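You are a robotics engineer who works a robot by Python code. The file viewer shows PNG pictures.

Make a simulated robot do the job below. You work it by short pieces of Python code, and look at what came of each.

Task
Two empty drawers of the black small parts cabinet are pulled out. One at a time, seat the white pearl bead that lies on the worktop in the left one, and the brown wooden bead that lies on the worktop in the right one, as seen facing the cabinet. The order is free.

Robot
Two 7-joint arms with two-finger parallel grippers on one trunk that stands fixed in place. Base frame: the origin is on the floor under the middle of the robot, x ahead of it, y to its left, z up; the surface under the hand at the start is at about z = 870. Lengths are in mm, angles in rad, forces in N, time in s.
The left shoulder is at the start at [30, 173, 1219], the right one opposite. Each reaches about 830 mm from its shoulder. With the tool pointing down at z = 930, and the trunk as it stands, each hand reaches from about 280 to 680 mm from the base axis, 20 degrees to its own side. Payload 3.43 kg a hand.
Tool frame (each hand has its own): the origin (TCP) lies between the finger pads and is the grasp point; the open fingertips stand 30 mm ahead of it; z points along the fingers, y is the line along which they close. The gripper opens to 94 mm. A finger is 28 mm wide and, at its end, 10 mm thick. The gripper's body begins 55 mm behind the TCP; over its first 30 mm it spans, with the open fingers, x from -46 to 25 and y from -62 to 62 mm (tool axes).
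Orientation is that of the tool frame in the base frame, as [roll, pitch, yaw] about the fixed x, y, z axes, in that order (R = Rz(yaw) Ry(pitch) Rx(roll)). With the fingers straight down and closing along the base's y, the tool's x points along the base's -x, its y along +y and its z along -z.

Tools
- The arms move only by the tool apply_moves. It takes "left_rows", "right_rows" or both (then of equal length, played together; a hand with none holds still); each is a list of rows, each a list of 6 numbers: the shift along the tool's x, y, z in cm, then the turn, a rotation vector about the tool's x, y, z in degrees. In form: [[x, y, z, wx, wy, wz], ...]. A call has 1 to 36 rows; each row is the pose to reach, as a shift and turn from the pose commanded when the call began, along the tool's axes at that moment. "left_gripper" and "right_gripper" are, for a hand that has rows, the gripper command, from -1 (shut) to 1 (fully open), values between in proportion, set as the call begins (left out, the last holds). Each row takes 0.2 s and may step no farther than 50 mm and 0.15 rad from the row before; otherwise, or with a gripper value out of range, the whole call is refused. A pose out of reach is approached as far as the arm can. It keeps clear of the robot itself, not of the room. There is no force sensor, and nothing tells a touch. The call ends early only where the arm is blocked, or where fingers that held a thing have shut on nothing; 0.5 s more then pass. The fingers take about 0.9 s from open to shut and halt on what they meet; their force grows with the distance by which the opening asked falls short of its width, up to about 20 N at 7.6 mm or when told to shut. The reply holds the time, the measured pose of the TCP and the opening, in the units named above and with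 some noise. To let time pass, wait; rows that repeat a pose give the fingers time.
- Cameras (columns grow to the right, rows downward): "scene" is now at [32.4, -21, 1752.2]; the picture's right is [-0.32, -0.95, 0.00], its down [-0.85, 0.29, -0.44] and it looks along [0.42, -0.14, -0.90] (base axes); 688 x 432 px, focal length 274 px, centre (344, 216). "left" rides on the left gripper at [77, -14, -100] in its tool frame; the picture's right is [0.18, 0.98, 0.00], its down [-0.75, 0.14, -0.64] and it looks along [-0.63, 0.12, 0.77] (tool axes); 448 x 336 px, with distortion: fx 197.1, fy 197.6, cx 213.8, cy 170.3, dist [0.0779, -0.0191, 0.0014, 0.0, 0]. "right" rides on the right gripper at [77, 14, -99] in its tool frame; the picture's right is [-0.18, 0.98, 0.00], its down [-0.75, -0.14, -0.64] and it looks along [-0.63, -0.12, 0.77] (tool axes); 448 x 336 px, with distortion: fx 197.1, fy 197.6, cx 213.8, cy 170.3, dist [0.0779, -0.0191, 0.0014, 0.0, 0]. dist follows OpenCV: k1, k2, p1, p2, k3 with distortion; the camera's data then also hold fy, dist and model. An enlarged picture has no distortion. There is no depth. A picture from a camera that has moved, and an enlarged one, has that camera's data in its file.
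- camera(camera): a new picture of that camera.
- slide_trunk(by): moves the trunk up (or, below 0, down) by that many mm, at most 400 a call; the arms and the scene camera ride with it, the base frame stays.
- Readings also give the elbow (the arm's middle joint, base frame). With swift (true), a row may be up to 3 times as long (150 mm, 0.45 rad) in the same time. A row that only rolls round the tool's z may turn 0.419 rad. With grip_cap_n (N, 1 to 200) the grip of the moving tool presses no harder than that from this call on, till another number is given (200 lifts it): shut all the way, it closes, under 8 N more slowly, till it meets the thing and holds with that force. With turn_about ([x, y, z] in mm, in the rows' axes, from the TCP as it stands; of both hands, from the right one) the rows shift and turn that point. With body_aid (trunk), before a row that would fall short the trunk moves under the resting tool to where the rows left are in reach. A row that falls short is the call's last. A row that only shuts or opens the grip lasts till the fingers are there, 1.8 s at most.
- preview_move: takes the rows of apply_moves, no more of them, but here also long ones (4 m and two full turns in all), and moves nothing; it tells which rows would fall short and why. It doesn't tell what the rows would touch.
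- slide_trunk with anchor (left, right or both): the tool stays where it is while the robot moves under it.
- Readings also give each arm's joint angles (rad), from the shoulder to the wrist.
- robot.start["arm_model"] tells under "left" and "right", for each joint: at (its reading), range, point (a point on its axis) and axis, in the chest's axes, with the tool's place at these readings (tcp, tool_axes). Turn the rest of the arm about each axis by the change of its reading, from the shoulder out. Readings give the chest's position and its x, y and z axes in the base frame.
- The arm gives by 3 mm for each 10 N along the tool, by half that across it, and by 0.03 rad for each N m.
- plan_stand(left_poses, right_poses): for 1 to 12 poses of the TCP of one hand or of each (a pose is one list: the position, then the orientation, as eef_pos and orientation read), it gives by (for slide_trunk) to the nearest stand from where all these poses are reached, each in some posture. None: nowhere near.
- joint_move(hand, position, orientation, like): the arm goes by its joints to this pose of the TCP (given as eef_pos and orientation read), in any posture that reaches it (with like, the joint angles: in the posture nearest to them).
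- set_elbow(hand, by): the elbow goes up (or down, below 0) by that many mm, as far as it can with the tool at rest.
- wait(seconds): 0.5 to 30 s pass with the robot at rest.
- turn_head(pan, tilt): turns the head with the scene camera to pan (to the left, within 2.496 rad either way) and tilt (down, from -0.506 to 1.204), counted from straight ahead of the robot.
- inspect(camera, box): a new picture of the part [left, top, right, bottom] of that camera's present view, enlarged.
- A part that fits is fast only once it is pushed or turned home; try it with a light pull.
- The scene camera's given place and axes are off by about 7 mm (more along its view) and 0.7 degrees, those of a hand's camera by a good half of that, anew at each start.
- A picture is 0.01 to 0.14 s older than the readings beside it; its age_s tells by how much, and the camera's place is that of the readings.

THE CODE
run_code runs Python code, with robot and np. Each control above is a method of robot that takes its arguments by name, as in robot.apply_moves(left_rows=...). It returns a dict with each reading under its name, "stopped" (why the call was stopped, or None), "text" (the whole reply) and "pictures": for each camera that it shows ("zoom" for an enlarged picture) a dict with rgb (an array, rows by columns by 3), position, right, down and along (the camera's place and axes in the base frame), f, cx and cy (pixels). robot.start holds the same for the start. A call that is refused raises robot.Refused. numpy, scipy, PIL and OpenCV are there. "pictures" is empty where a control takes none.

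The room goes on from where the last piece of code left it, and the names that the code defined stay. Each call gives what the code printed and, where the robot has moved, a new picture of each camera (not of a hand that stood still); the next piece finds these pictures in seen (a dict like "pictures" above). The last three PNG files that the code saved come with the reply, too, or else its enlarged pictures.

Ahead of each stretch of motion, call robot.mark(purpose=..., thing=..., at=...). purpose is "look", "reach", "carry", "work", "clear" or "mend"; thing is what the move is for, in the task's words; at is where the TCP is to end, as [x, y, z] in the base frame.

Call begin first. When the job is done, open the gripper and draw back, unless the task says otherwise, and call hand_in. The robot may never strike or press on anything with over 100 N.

Request:
begin()

```text
The code runs in /workdir/runs/start0.
time_s: 0.0
left_eef_pos: [495.5, 243.6, 1064.3]
left_orientation: [3.14, 0.0, 3.141]
left_grip_width: 94.2
left_joint angles: [0.04, 0.641, -0.091, 1.648, -0.393, 0.855, 0.148]
left_elbow: [251.1, 263.0, 1438.6]
right_eef_pos: [484.2, -173.3, 1063.5]
right_orientation: [-3.141, 0.001, -3.141]
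right_grip_width: 94.3
right_joint angles: [-0.122, 0.651, -0.117, 1.728, -0.389, 0.815, 0.304]
right_elbow: [251.7, -234.0, 1446.4]
trunk travel left (down, up): [-336.0, 74.0]
chest position: [0.3, -1.0, 1219.8]
chest axes: [[1.0, 0.0, 0.0], [0.0, 1.0, 0.0], [0.0, 0.0, 1.0]]
head pan, tilt: [-0.325, 1.114]
at 0 s; pictures: scene, right, left
```

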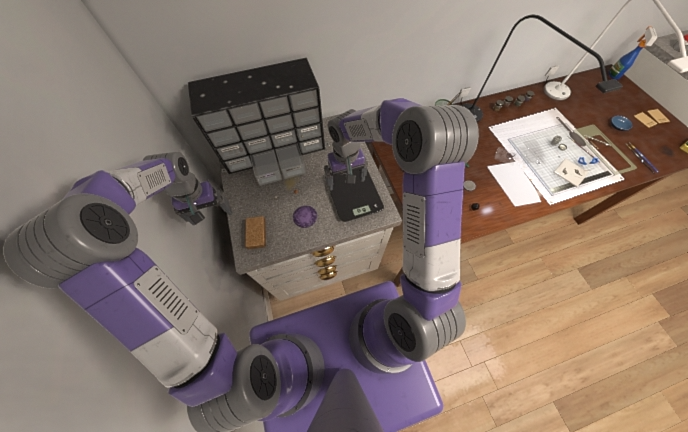

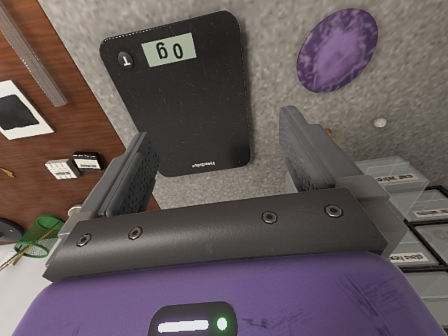

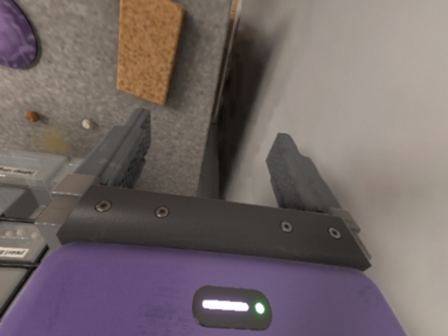

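```python
import numpy as np
from PIL import Image
print(robot.start.keys())
for k,p in robot.start['pictures'].items():
    print(k,{a:b for a,b in p.items() if a!='rgb'})
print(robot.start['arm_model'])
z1=robot.inspect(camera='scene',box=[215,110,345,240])
p=z1['pictures']['zoom'];print({a:b for a,b in p.items() if a!='rgb'},p['rgb'].shape)
z2=robot.inspect(camera='scene',box=[240,135,320,210])
z3=robot.inspect(camera='scene',box=[170,40,410,290])
```

```text
dict_keys(['stopped', 'text', 'time_s', 'left_eef_pos', 'left_orientation', 'left_grip_width', 'left_joint angles', 'left_elbow', 'right_eef_pos', 'right_orientation', 'right_grip_width', 'right_joint angles', 'right_elbow', 'trunk travel left (down, up)', 'chest position', 'chest axes', 'head pan, tilt', 'pictures', 'arm_model'])
scene {'position': array([  32.4,  -21. , 1752.2]), 'right': array([-0.3196, -0.9476,  0.    ]), 'down': array([-0.8499,  0.2867, -0.4422]), 'along': array([ 0.419 , -0.1413, -0.8969]), 'f': 274.4, 'cx': 344.0, 'cy': 216.0, 'age_s': 0.046}
right {'position': array([ 408.1, -159.8, 1162.5]), 'right': array([ 1.863e-01,  9.825e-01, -3.000e-04]), 'down': array([ 0.7526, -0.1426,  0.6428]), 'along': array([ 0.6315, -0.1199, -0.7661]), 'f': 197.1, 'cx': 213.8, 'cy': 170.3, 'fy': 197.6, 'dist': array([ 0.0779, -0.0191,  0.0014,  0.    ,  0.    ]), 'model': 'radial', 'age_s': 0.029}
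left {'position': array([ 418.8,  229.4, 1163.6]), 'right': array([-1.845e-01,  9.828e-01, -9.000e-04]), 'down': array([0.7526, 0.1418, 0.643 ]), 'along': array([ 0.6321,  0.118 , -0.7659]), 'f': 197.1, 'cx': 213.8, 'cy': 170.3, 'fy': 197.6, 'dist': array([ 0.0779, -0.0191,  0.0014,  0.    ,  0.    ]), 'model': 'radial', 'age_s': 0.042}
{'left': {'at': [0.03962, 0.64019, -0.09146, 1.64724, -0.39287, 0.85521, 0.14765], 'range': [[-2.25147, 2.25147], [-1.46608, 2.05949], [-2.56563, 2.56563], [0.03491, 2.56563], [-2.86234, 2.86234], [-2.00713, 2.00713], [-3.00197, 3.00197]], 'point': [[30.0, 119.2, -148.5], [30.0, 173.4, 0.0], [87.7, 202.2, 72.1], [250.6, 266.1, 219.0], [345.0, 265.8, 181.2], [496.1, 243.3, 48.5], [496.1, 243.3, -21.5]], 'axis': [[0.0, 0.3429, 0.9394], [-0.0396, 0.9386, -0.3426], [-0.5969, -0.2972, -0.7453], [-0.1125, 0.9507, -0.289], [-0.7465, 0.1111, 0.656], [0.1471, 0.9891, 0.0], [-0.0001, 0.0001, 1.0]], 'slides': [False, False, False, False, False, False, False], 'tcp': [496.1, 243.3, -156.5], 'tool_axes': [[-1.0, 0.0, -0.0001], [0.0, 1.0, -0.0001], [0.0001, -0.0001, -1.0]]}, 'right': {'at': [-0.1227, 0.65083, -0.11694, 1.72857, -0.38834, 0.81472, 0.30421], 'range': [[-2.25147, 2.25147], [-1.46608, 2.05949], [-2.56563, 2.56563], [0.03491, 2.56563], [-2.86234, 2.86234], [-2.00713, 2.00713], [-3.00197, 3.00197]], 'point': [[30.0, -119.2, -148.5], [30.0, -173.4, 0.0], [88.2, -193.1, 74.8], [252.2, -232.3, 228.9], [343.8, -217.6, 187.4], [484.3, -173.5, 48.6], [484.3, -173.5, -21.4]], 'axis': [[0.0, 0.3429, -0.9394], [-0.1223, 0.9323, 0.3403], [0.6012, -0.2032, 0.7728], [-0.0294, 0.9608, 0.2755], [0.6942, 0.218, -0.686], [-0.2996, 0.9541, 0.0], [0.0001, 0.0, -1.0]], 'slides': [False, False, False, False, False, False, False], 'tcp': [484.3, -173.5, -156.4],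 'tool_axes': [[-1.0, 0.0, -0.0001], [0.0, 1.0, 0.0], [0.0001, 0.0, -1.0]]}}
{'position': array([  32.4,  -21. , 1752.2]), 'right': array([-0.3196, -0.9476,  0.    ]), 'down': array([-0.8499,  0.2867, -0.4422]), 'along': array([ 0.419 , -0.1413, -0.8969]), 'f': 911.7, 'cx': 556.7, 'cy': 352.2, 'age_s': 0.046} (432, 688, 3)
at 0 s; pictures: 002_zoom.png, 003_zoom.png, 004_zoom.png
```

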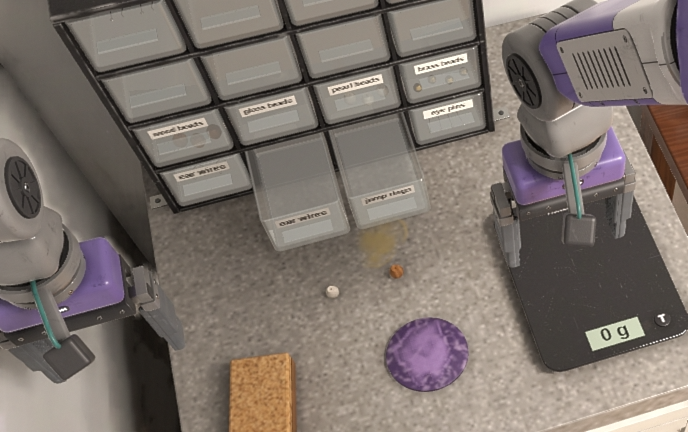

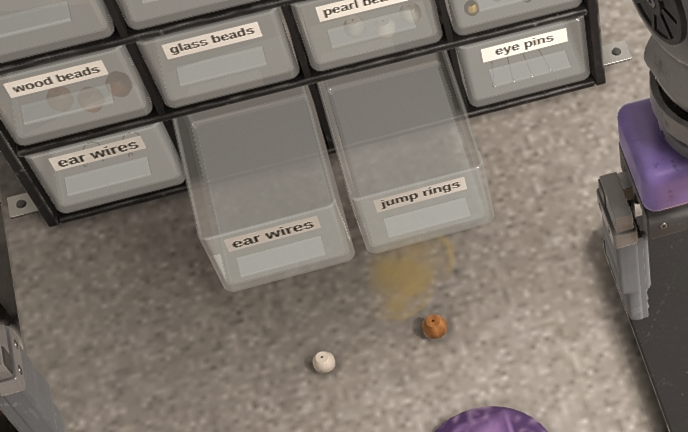

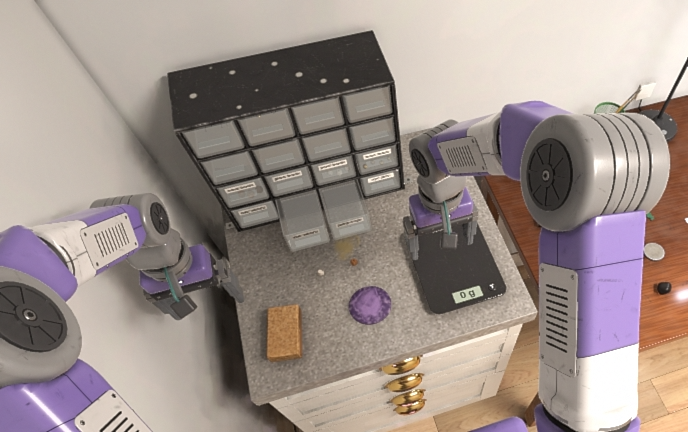

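```python
import cv2
def ray(p,u,v):
    if 'dist' in p and p.get('dist') is not None:
        K=np.array([[p['f'],0,p['cx']],[0,p.get('fy',p['f']),p['cy']],[0,0,1]])
        x,y=cv2.undistortPoints(np.array([[[u,v]]],float),K,np.array(p['dist'],float))[0,0]
    else:
        x=(u-p['cx'])/p['f'];y=(v-p['cy'])/p.get('fy',p['f'])
    d=np.array(p['right'])*x+np.array(p['down'])*y+np.array(p['along'])
    return np.array(p['position'],float),d/np.linalg.norm(d)
def onz(p,u,v,z):
    o,d=ray(p,u,v);return o+d*(z-o[2])/d[2]
def tri(rs):
    A=np.zeros((3,3));b=np.zeros(3)
    for o,d in rs:
        M=np.eye(3)-np.outer(d,d);A+=M;b+=M@o
    x=np.linalg.solve(A,b)
    return x,[np.linalg.norm(np.cross(x-o,d)) for o,d in rs]
def proj(p,X):
    X=np.array(X,float)-p['position']
    c=np.array([X@p['right'],X@p['down'],X@p['along']])
    if 'dist' in p and p.get('dist') is not None:
        K=np.array([[p['f'],0,p['cx']],[0,p.get('fy',p['f']),p['cy']],[0,0,1]])
        return cv2.projectPoints(c[None],np.zeros(3),np.zeros(3),K,np.array(p['dist'],float))[0][0,0]
    return np.array([p['cx']+p['f']*c[0]/c[2],p['cy']+p.get('fy',p['f'])*c[1]/c[2]])
S2=z2['pictures']['zoom'];S1=z1['pictures']['zoom'];S3=z3['pictures']['zoom']
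print(S2['f'])
for n,uv in dict(white=(323.5,362),brown=(434,326)).items(): print(n,onz(S2,*uv,876))
zl=robot.inspect(camera='left',box=[0,80,150,270]);L1=zl['pictures']['zoom']
zr=robot.inspect(camera='right',box=[300,100,448,280]);R1=zr['pictures']['zoom']
zl2=robot.inspect(camera='left',box=[10,90,110,165]);L2=zl2['pictures']['zoom']
for p in (L1,R1,L2):print({a:b for a,b in p.items() if a!='rgb'},p['rgb'].shape)
```

```text
1580.3
white [591.8175478   52.76191899 876.        ]
brown [595.33758135 -20.74464598 876.        ]
{'position': array([ 418.8,  229.4, 1163.6]), 'right': array([-1.845e-01,  9.828e-01, -9.000e-04]), 'down': array([0.7526, 0.1418, 0.643 ]), 'along': array([ 0.6321,  0.118 , -0.7659]), 'f': 354.2, 'cx': 395.1, 'cy': 158.7, 'age_s': 0.042} (333, 448, 3)
{'position': array([ 408.1, -159.8, 1162.5]), 'right': array([ 1.863e-01,  9.825e-01, -3.000e-04]), 'down': array([ 0.7526, -0.1426,  0.6428]), 'along': array([ 0.6315, -0.1199, -0.7661]), 'f': 376.0, 'cx': 28.4, 'cy': 131.0, 'age_s': 0.029} (333, 448, 3)
{'position': array([ 418.8,  229.4, 1163.6]), 'right': array([-1.845e-01,  9.828e-01, -9.000e-04]), 'down': array([0.7526, 0.1418, 0.643 ]), 'along': array([ 0.6321,  0.118 , -0.7659]), 'f': 901.8, 'cx': 895.8, 'cy': 356.8, 'age_s': 0.042} (333, 448, 3)
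at 0 s; pictures: 005_zoom.png, 006_zoom.png, 007_zoom.png
```

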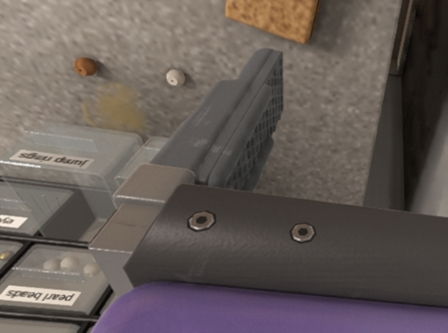

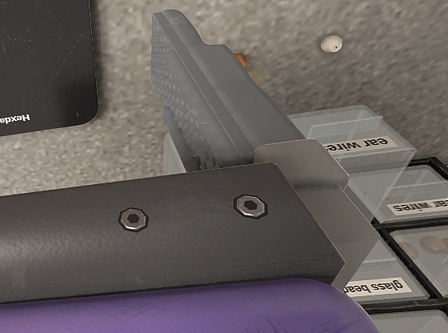

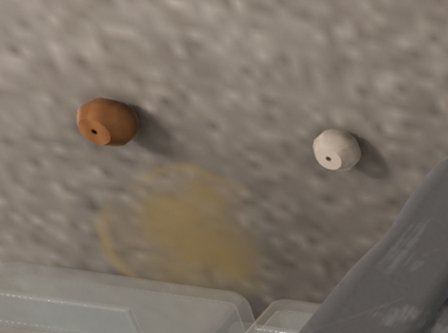

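```python
W=tri([ray(S2,323.5,362),ray(L2,337,150),ray(R1,331,44)]);print(W)
print(tri([ray(L2,337,150),ray(R1,331,44)]))
B=tri([ray(S2,434,326),ray(L2,107,121.5)]);print(B)
for z in (872,876,880):
    print(z,onz(L2,337,150,z),onz(R1,331,44,z),onz(S2,323.5,362,z),onz(L2,107,121.5,z),onz(S2,434,326,z))
z4=robot.inspect(camera='scene',box=[244,140,308,190]);S4=z4['pictures']['zoom']
Image.fromarray(S4['rgb']).resize((1376,864),Image.LANCZOS).save('a.png')
zl=robot.inspect(camera='left',box=[0,135,100,235]);L3=zl['pictures']['zoom']
zr=robot.inspect(camera='right',box=[348,140,448,230]);R3=zr['pictures']['zoom']
Image.fromarray(L3['rgb']).resize((896,666),Image.LANCZOS).save('b.png')
Image.fromarray(R3['rgb']).resize((896,666),Image.LANCZOS).save('c.png')
```

```text
(array([599.27106042,  59.14640176, 871.74613275]), [np.float64(7.067075260837441), np.float64(4.151284428506004), np.float64(3.716231130460283)])
(array([600.78759312,  62.97821565, 873.11772195]), [np.float64(0.5316094660179047), np.float64(0.5316094660177697)])
(array([607.97259132, -20.74779277, 862.18386953]), [np.float64(3.1621063328992665), np.float64(3.1621063328990693)])
872 [602.11801014  62.16055964 872.        ] [600.89156198  63.62829214 872.        ] [594.37138276  53.09865452 872.        ] [605.44395677 -13.98888476 872.        ] [597.90748586 -20.74348025 872.        ]
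876 [599.60335979  64.45465348 876.        ] [598.23694494  60.55182684 876.        ] [591.8175478   52.76191899 876.        ] [602.88368301 -10.65021693 876.        ] [595.33758135 -20.74464598 876.        ]
880 [597.08870945  66.74874731 880.        ] [595.58232791  57.47536154 880.        ] [589.26371284  52.42518345 880.        ] [600.32340926  -7.3115491  880.        ] [592.76767685 -20.74581172 880.        ]
at 0 s; pictures: a.png, b.png, c.png
```

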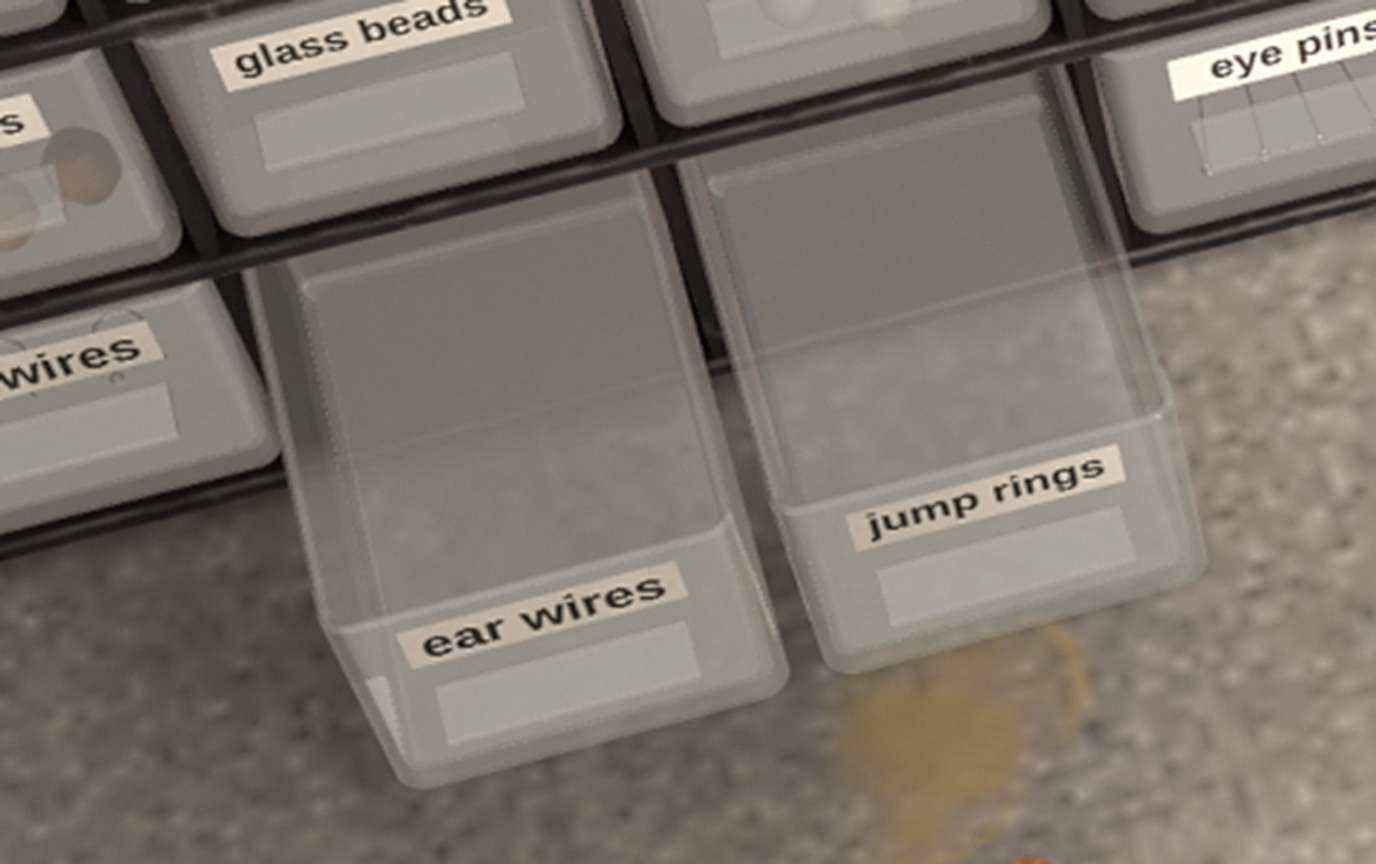

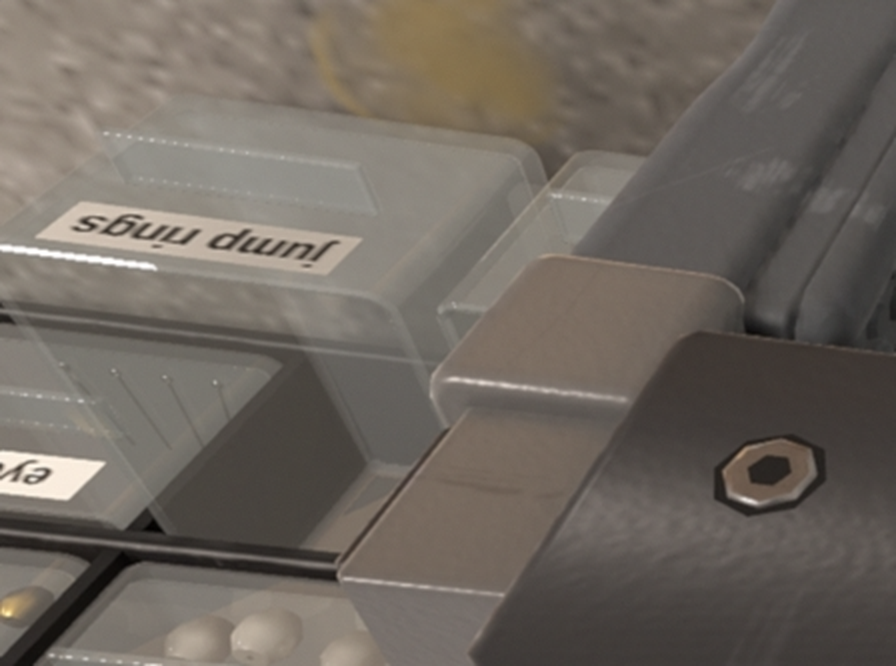

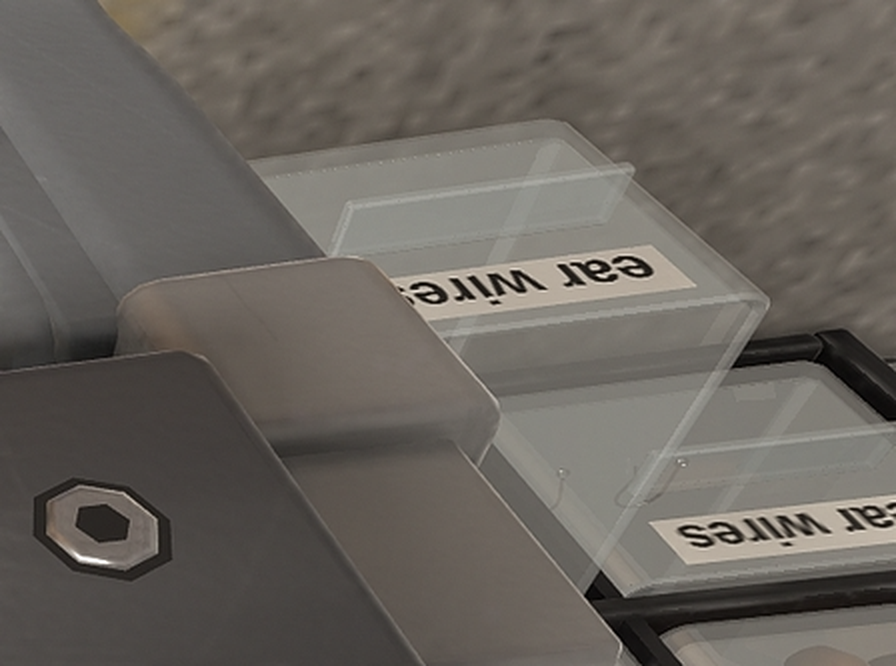

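```python
from scipy.spatial.transform import Rotation as Rot
W0=np.array([600.8,63,873.1])
o,d=ray(S2,323.5,362);d2=(W0-o)/np.linalg.norm(W0-o)
Rc=Rot.from_rotvec(np.cross(d,d2)).as_matrix()
def fix(p):
    q=dict(p)
    for k in('right','down','along'):q[k]=Rc@p[k]
    return q
s1,s2,s3,s4=map(fix,(S1,S2,S3,S4))
print('brown',tri([ray(s2,434,326),ray(L2,107,121.5)]))
h=lambda u,v:(u/2-.25,v/2-.25)
print('L top front left',tri([ray(s4,*h(328,628)),ray(R3,*h(768,300))]))
print('L label TL',tri([ray(s4,*h(396,635)),ray(R3,*h(697,286))]))
print('L label BL',tri([ray(s4,*h(413,669)),ray(R3,*h(653,245))]))
print('L bottom front left',tri([ray(s4,*h(408,790)),ray(R3,*h(562,118))]))
print('R label TL',tri([ray(s4,*h(847,515)),ray(L3,*h(327,276))]))
print('R label TR',tri([ray(s4,*h(1116,445)),ray(L3,*h(36,236))]))
print('R top front left',tri([ray(s4,*h(783,512)),ray(L3,*h(385,305))]))
print('R bottom front left',tri([ray(s4,*h(832,676)),ray(L3,*h(535,143))]))
for z in (915,920,925):
  print(z,[onz(s4,*h(*uv),z).round(0) for uv in [(328,628),(728,520),(648,170),(245,272),(783,512),(1170,408),(1062,68),(680,163)]])
# cabinet top
for z in (1080,1100,1120,1140):
  print(z,[onz(s3,*uv,z).round(0) for uv in [(176,130),(394,83),(375,32),(168,73)]])
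print([onz(s3,*uv,868).round(0) for uv in [(238,230),(404,188)]])
print('sizes',23/1580*np.linalg.norm(W0-o),25/1580*np.linalg.norm(W0-o))
print('purple',[onz(s1,*uv,872).round(0) for uv in [(427,354),(385,356),(468,352),(427,318)]])
print('cork',[onz(s3,*uv,890).round(0) for uv in [(268,308),(298,305),(300,356),(267,359)]])
```

```text
brown (array([603.06430728, -11.08772402, 875.37179594]), [np.float64(0.1865465905532989), np.float64(0.18654659055328118)])
L top front left (array([670.63992607, 110.49067505, 938.28632587]), [np.float64(0.09979927916193013), np.float64(0.09979927916181652)])
L label TL (array([666.65181398,  97.78017582, 935.57578112]), [np.float64(0.05242262839380119), np.float64(0.05242262839401916)])
L label BL (array([666.43915552,  97.78309987, 923.23214179]), [np.float64(0.04405565848053184), np.float64(0.04405565848060169)])
L bottom front left (array([670.93793643, 111.50598102, 876.10789843]), [np.float64(0.363091778475506), np.float64(0.36309177847572044)])
R label TL (array([668.99027172,   2.30083534, 933.31733699]), [np.float64(0.8960088483575182), np.float64(0.8960088483574282)])
R label TR (array([667.59994118, -56.1242506 , 933.96369336]), [np.float64(0.7165302157147504), np.float64(0.7165302157145484)])
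R top front left (array([672.46337474,  14.9909429 , 936.13002881]), [np.float64(1.3563373224137134), np.float64(1.356337322413616)])
R bottom front left (array([671.10467435,  16.67513386, 876.31417833]), [np.float64(0.40866535238051194), np.float64(0.4086653523803608)])
915 [array([689., 114., 915.]), array([689.,  27., 915.]), array([789.,  24., 915.]), array([790., 115., 915.]), array([687.,  16., 915.]), array([687., -71., 915.]), array([788., -72., 915.]), array([789.,  17., 915.])]
920 [array([685., 113., 920.]), array([685.,  27., 920.]), array([785.,  24., 920.]), array([785., 114., 920.]), array([683.,  15., 920.]), array([683., -70., 920.]), array([783., -71., 920.]), array([784.,  16., 920.])]
925 [array([681., 113., 925.]), array([681.,  27., 925.]), array([780.,  23., 925.]), array([781., 113., 925.]), array([680.,  15., 925.]), array([679., -70., 925.]), array([779., -71., 925.]), array([780.,  16., 925.])]
1080 [array([ 874.,  243., 1080.]), array([ 863., -196., 1080.]), array([1035., -202., 1080.]), array([1048.,  246., 1080.])]
1100 [array([ 849.,  235., 1100.]), array([ 838., -191., 1100.]), array([1005., -196., 1100.]), array([1018.,  238., 1100.])]
1120 [array([ 824.,  227., 1120.]), array([ 814., -186., 1120.]), array([ 975., -191., 1120.]), array([ 988.,  230., 1120.])]
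1140 [array([ 799.,  220., 1140.]), array([ 789., -180., 1140.]), array([ 946., -186., 1140.]), array([ 957.,  222., 1140.])]
[array([774., 218., 868.]), array([ 769., -174.,  868.])]
sizes 15.287938652096024 16.617324621843505
purple [array([493., -18., 872.]), array([505.,  26., 872.]), array([481., -60., 872.]), array([535., -29., 872.])]
cork [array([543., 180., 890.]), array([530., 121., 890.]), array([420., 138., 890.]), array([434., 200., 890.])]
at 0 s; pictures: none, as the robot has not moved
```

```python
Rdown=np.diag([-1.,1,-1])
def Rt(deg): return Rot.from_euler('y',-deg,degrees=True).as_matrix()@Rdown
print(Rt(18)[:,2])
state=robot.start
def cur(s=None):
    s=s or state
    return np.array(s['right_eef_pos'],float),Rot.from_euler('xyz',s['right_orientation']).as_matrix()
def rows_for(poses,p0=None,R0=None):
    if p0 is None:p0,R0=cur()
    return [list(map(float,np.r_[R0.T@(np.array(p)-p0)/10,Rot.from_matrix(R0.T@R).as_rotvec(degrees=True)])) for p,R in poses]
T=18
def tcp_from_tip(tip,R): return np.array(tip,float)-30*R[:,2]
poses=[([603,-11,950],Rdown),([603,-11,900],Rdown),([610,-11,990],Rdown),(tcp_from_tip([712,-27,960],Rt(T)),Rt(T)),(tcp_from_tip([718,-27,884],Rt(T)),Rt(T)),(tcp_from_tip([712,-27,960],Rt(T)),Rt(T)),([601,63,980],Rdown),([601,63,900],Rdown),([601,63,990],Rdown),(tcp_from_tip([712,68,960],Rt(T)),Rt(T)),(tcp_from_tip([718,68,884],Rt(T)),Rt(T))]
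print(robot.preview_move(right_rows=rows_for(poses))['text'])
p0,R0=cur()
zf=robot.inspect(camera='right',box=[90,80,350,230])['pictures']['zoom']
im=cv2.resize(zf['rgb'],None,fx=3,fy=3,interpolation=cv2.INTER_CUBIC)
for y in(-47.15,47.15):
  for x in(-14,-7,0,7,14):
    for z in(30,0,-30):
        uv=proj(zf,p0+R0@np.array([x,y,z]));cv2.circle(im,tuple(int(a) for a in uv*3+1),3,(255,0,0),-1)
Image.fromarray(im).save('a.png')
zz=robot.inspect(camera='scene',box=[315,125,385,195])['pictures']['zoom']
Image.fromarray(zz['rgb']).resize((1376,864),Image.LANCZOS).save('b.png')
zz=robot.inspect(camera='scene',box=[160,165,240,230])['pictures']['zoom']
Image.fromarray(zz['rgb']).resize((1376,864),Image.LANCZOS).save('c.png')
```

```text
[ 0.30901699  0.         -0.95105652]
right hand would fall short: row 4, 5, 6, 8, 10, 11 (row 4: the arm is stretched; short by 9.0 mm and 0.017 rad; no clear posture reaches the last pose from here; with body_aid the robot looks for a place from which the rows are in reach)
at 0 s; pictures: scene, a.png, b.png, c.png
```

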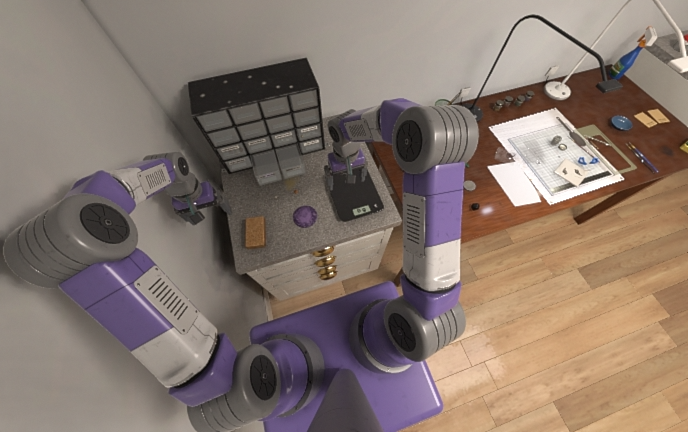

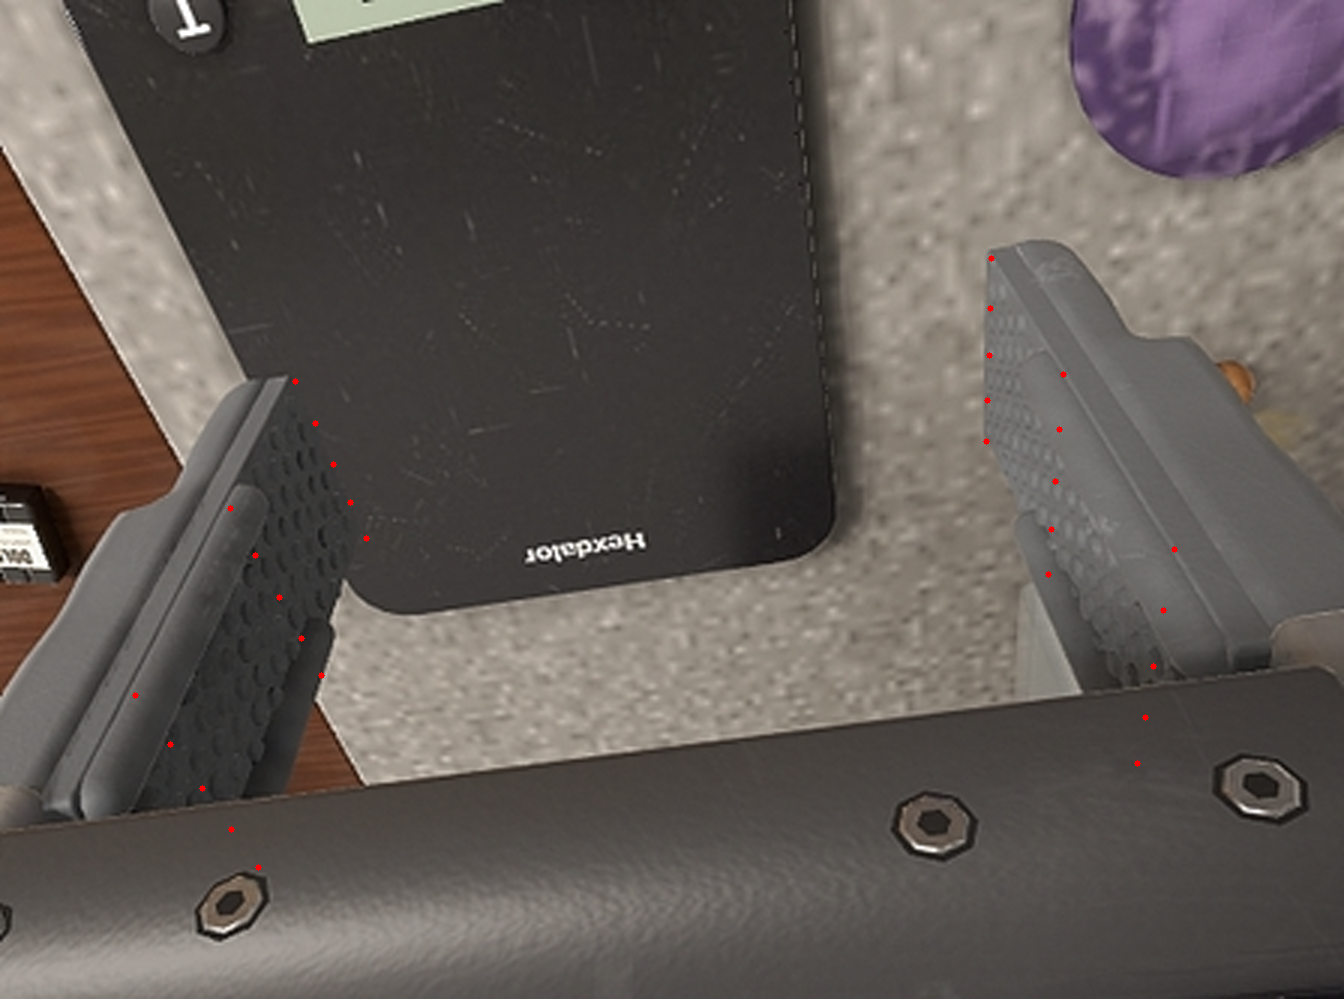

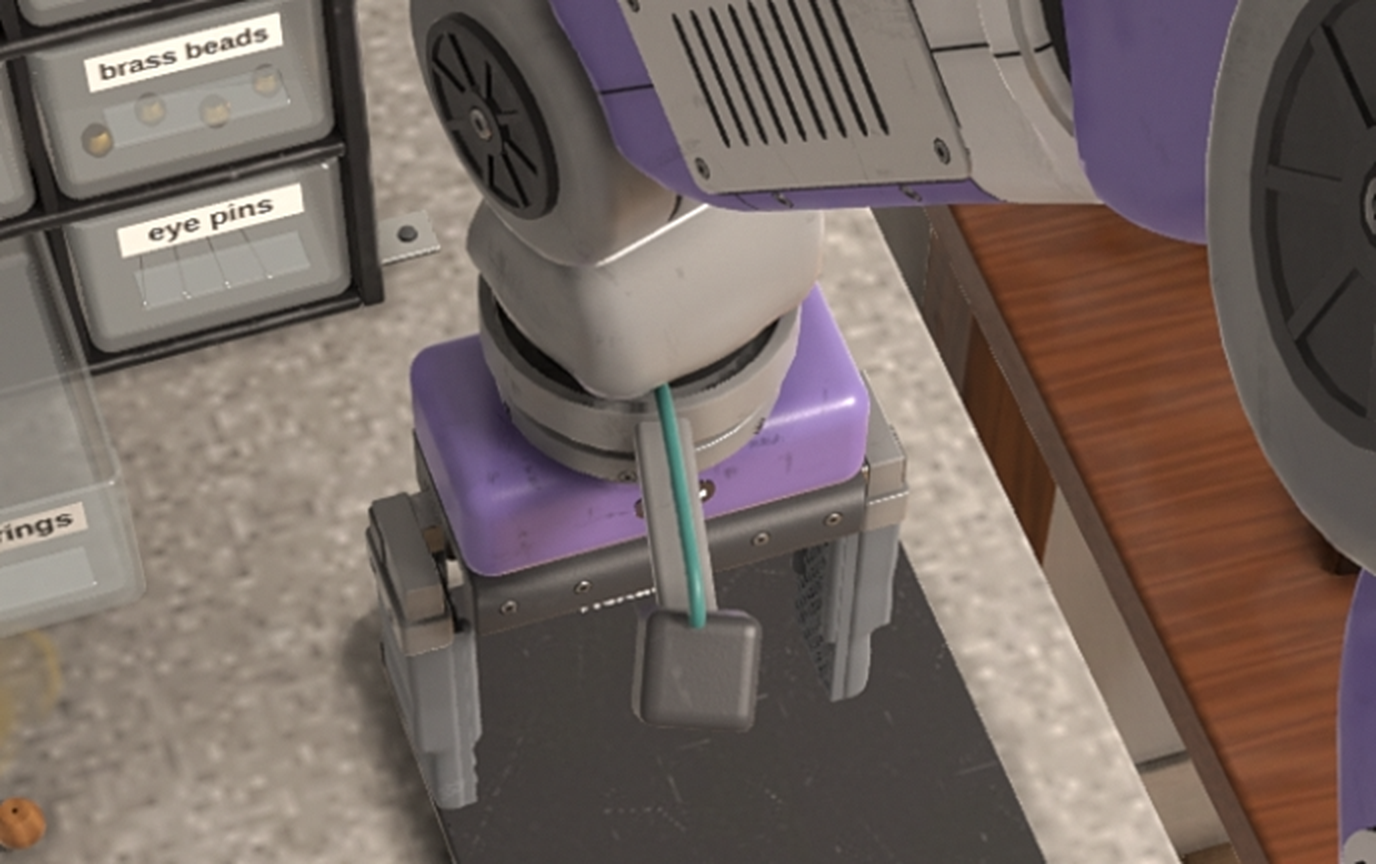

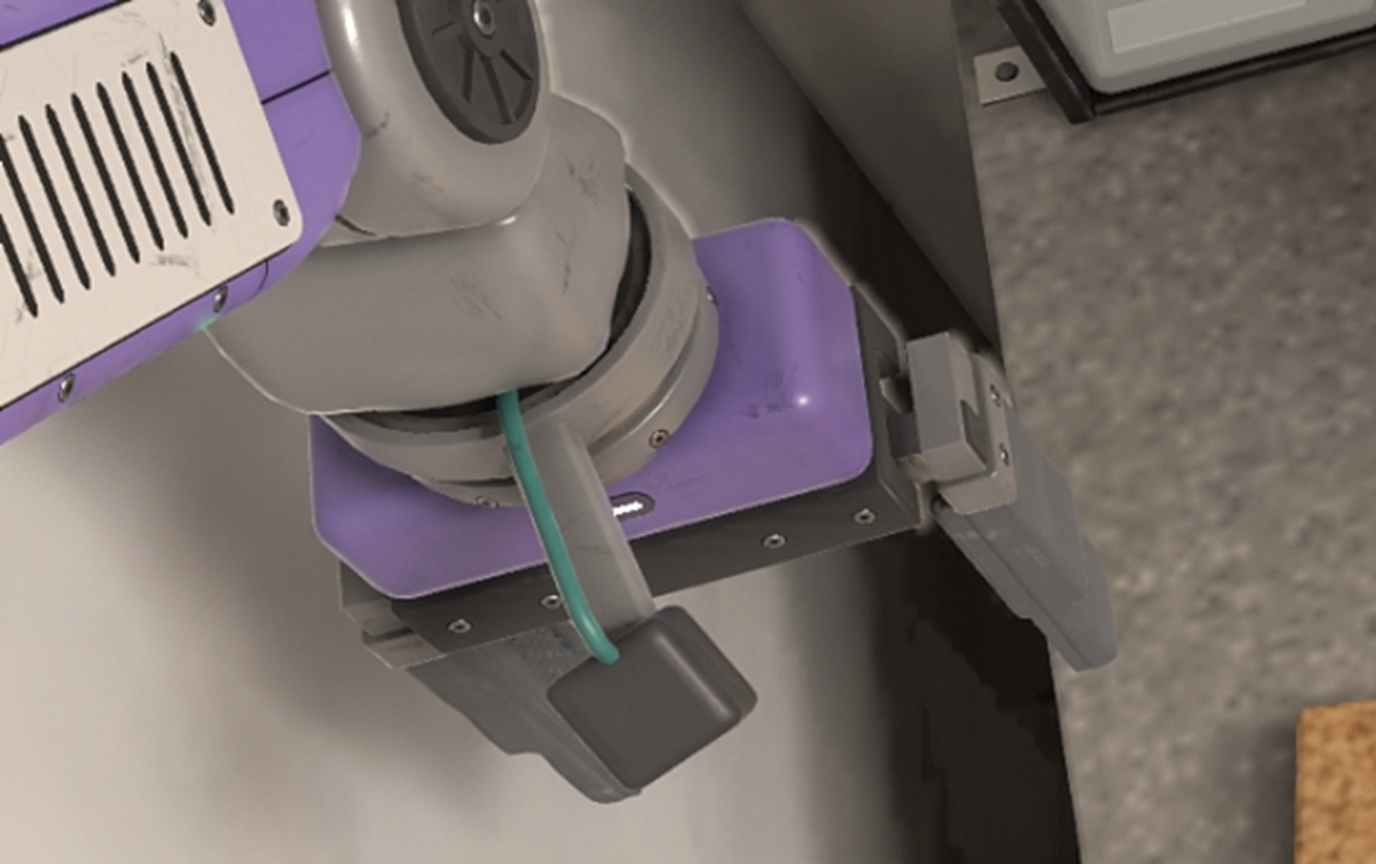

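```python
def cur(hand,s=None):
    s=s or state
    return np.array(s[hand+'_eef_pos'],float),Rot.from_euler('xyz',s[hand+'_orientation']).as_matrix()
def rows_for(hand,poses):
    p0,R0=cur(hand)
    return [list(map(float,np.r_[R0.T@(np.array(p)-p0)/10,Rot.from_matrix(R0.T@R).as_rotvec(degrees=True)])) for p,R in poses]
P=lambda p,R:list(map(float,np.r_[p,Rot.from_matrix(R).as_euler('xyz')]))
for T,x in((25,724),(28,728),(30,730)):
  pp={}
  for hand,yb,yd in(('left',63,68),('right',-11,-27)):
    poses=[([606,yb,900],Rdown),(tcp_from_tip([700,yd,955],Rt(T)),Rt(T)),(tcp_from_tip([x,yd,887],Rt(T)),Rt(T))]
    pp[hand]=[P(*q) for q in poses]
    print(T,hand,robot.preview_move(**{hand+'_rows':rows_for(hand,poses)})['text'])
  print(robot.plan_stand(left_poses=pp['left'],right_poses=pp['right'])['text'])
p0,R0=cur('left')
zf=robot.inspect(camera='left',box=[90,80,350,230])['pictures']['zoom']
im=cv2.resize(zf['rgb'],None,fx=3,fy=3,interpolation=cv2.INTER_CUBIC)
for y in(-47.15,47.15):
  for x in(-14,-7,0,7,14):
    for z in(30,0,-30):
        uv=proj(zf,p0+R0@np.array([x,y,z]));cv2.circle(im,tuple(int(a) for a in uv*3+1),3,(255,0,0),-1)
Image.fromarray(im).save('a.png')
```

```text
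25 left every row is in reach
25 right every row is in reach
by: None
28 left every row is in reach
28 right every row is in reach
by: None
30 left every row is in reach
30 right every row is in reach
by: None
at 0 s; pictures: scene, a.png
```

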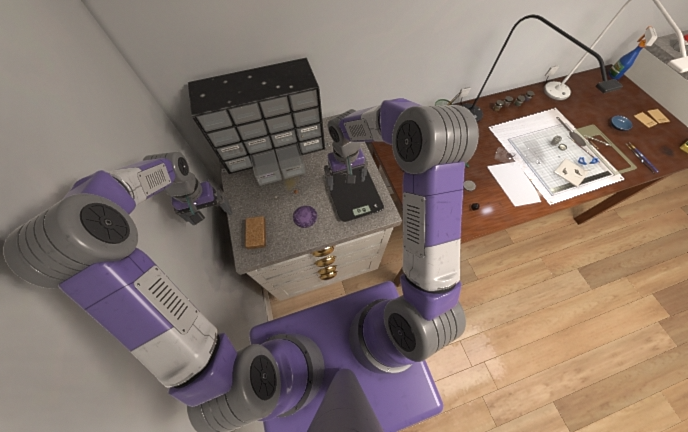

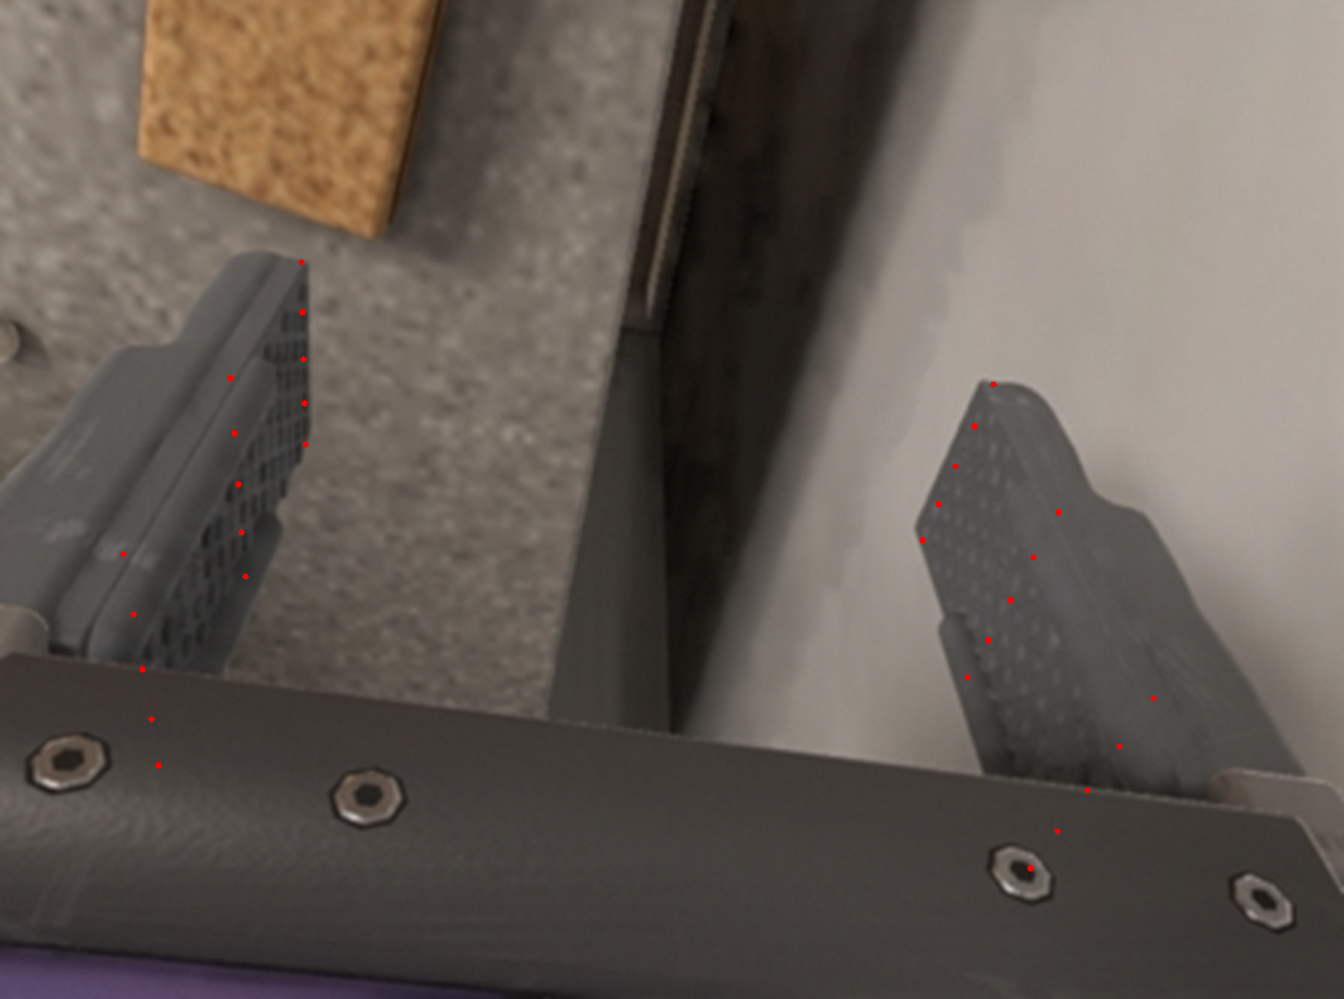

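```python
from scipy.interpolate import PchipInterpolator
def path(hand,way,step=30,rstep=0.11):
    """smooth, eased path through waypoints (pos,R), as poses"""
    p0,R0=cur(hand)
    X=np.array([np.r_[p0,0,0,0]]+[np.r_[p,Rot.from_matrix(R0.T@R).as_rotvec()] for p,R in way])
    dX=np.diff(X,axis=0)
    s=np.r_[0,np.cumsum(np.maximum(np.linalg.norm(dX[:,:3],axis=1)/step,np.linalg.norm(dX[:,3:],axis=1)/rstep))]
    f=PchipInterpolator(s,X);n=max(2,int(np.ceil(s[-1]*1.35)))
    t=np.arange(1,n+1)/n;e=0.3*t+0.7*(3*t*t-2*t**3)
    return [(x[:3],R0@Rot.from_rotvec(x[3:]).as_matrix()) for x in f(e*s[-1])]
def go(hand,way,width=None,step=30,**kw):
    global state
    a={hand+'_rows':rows_for(hand,path(hand,way,step))}
    if width is not None:a[hand+'_gripper']=width/47-1
    state=robot.apply_moves(**a,**kw);print(state['text']);return state
robot.mark(purpose='reach',thing='white pearl bead',at=[603,63,935])
go('left',[([585,85,985],Rdown),([603,63,935],Rdown)],width=40,step=38)
pl=state['pictures']['left'];uv=proj(pl,W0);print(uv)
L4=robot.inspect(camera='left',box=[int(uv[0]-60),int(uv[1]-30),int(uv[0]+60),int(uv[1]+60)])['pictures']['zoom']
Image.fromarray(L4['rgb']).resize((896,666),Image.LANCZOS).save('a.png')
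```

```text
time_s: 2.5
left_eef_pos: [603.3, 61.2, 933.8]
left_orientation: [3.14, -0.002, 3.141]
left_grip_width: 39.5
left_joint angles: [-0.161, 1.337, -0.059, 0.894, -0.346, 0.993, 0.347]
left_elbow: [346.5, 136.8, 1273.2]
right_eef_pos: [484.2, -173.3, 1063.6]
right_orientation: [-3.141, 0.001, -3.141]
right_grip_width: 94.3
right_joint angles: [-0.122, 0.651, -0.117, 1.728, -0.389, 0.815, 0.304]
right_elbow: [251.7, -234.0, 1446.4]
left joints allow a turn about the tool's z of: [3.491, -2.967]
trunk travel left (down, up): [-336.0, 74.0]
chest position: [0.2, -1.0, 1219.8]
chest axes: [[1.0, 0.0, 0.0001], [0.0, 1.0, 0.0], [-0.0001, 0.0, 1.0]]
head pan, tilt: [-0.325, 1.114]
Traceback (most recent call last):
  File "code7", line 18, in <module>
    pl=state['pictures']['left'];uv=proj(pl,W0);print(uv)
       ~~~~~~~~~~~~~~~~~^^^^^^^^
KeyError: 'left'
at 2 s; pictures: scene, left
```

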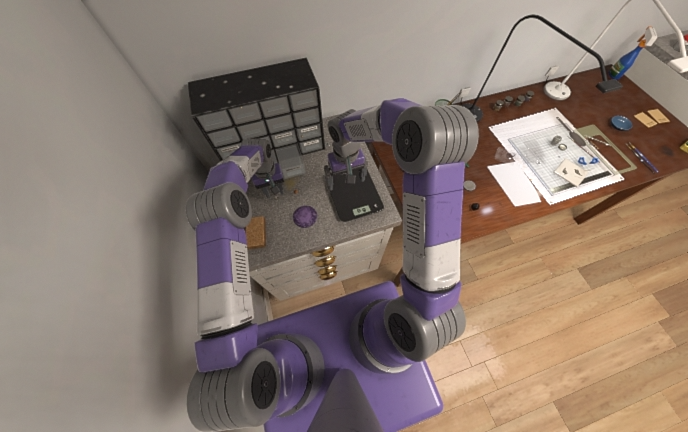

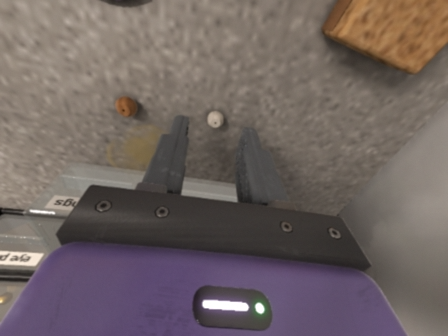

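```python
L4=robot.inspect(camera='left',box=[110,70,270,190])['pictures']['zoom']
def show(p,name,pts=(),k=3):
    im=cv2.resize(p['rgb'],None,fx=k,fy=k,interpolation=cv2.INTER_CUBIC)
    for X in pts:
        uv=proj(p,X);cv2.circle(im,tuple(int(round(a)) for a in (uv+.5)*k-.5),3,(255,0,0),-1)
    Image.fromarray(im).save(name)
p0,R0=cur('left')
show(L4,'a.png',[W0,[603,-11,875]]+[p0+R0@np.array([x,y,30]) for x in(-14,14) for y in(-19.75,19.75)])
show(L2,'b.png',[W0])
R4=robot.inspect(camera='right',box=[320,95,400,155])['pictures']['zoom'];show(R4,'c.png',[W0]+[p0+R0@np.array([x,y,30]) for x in(-14,14) for y in(-19.75,19.75)])
```

```text
at 2 s; pictures: a.png, b.png, c.png
```

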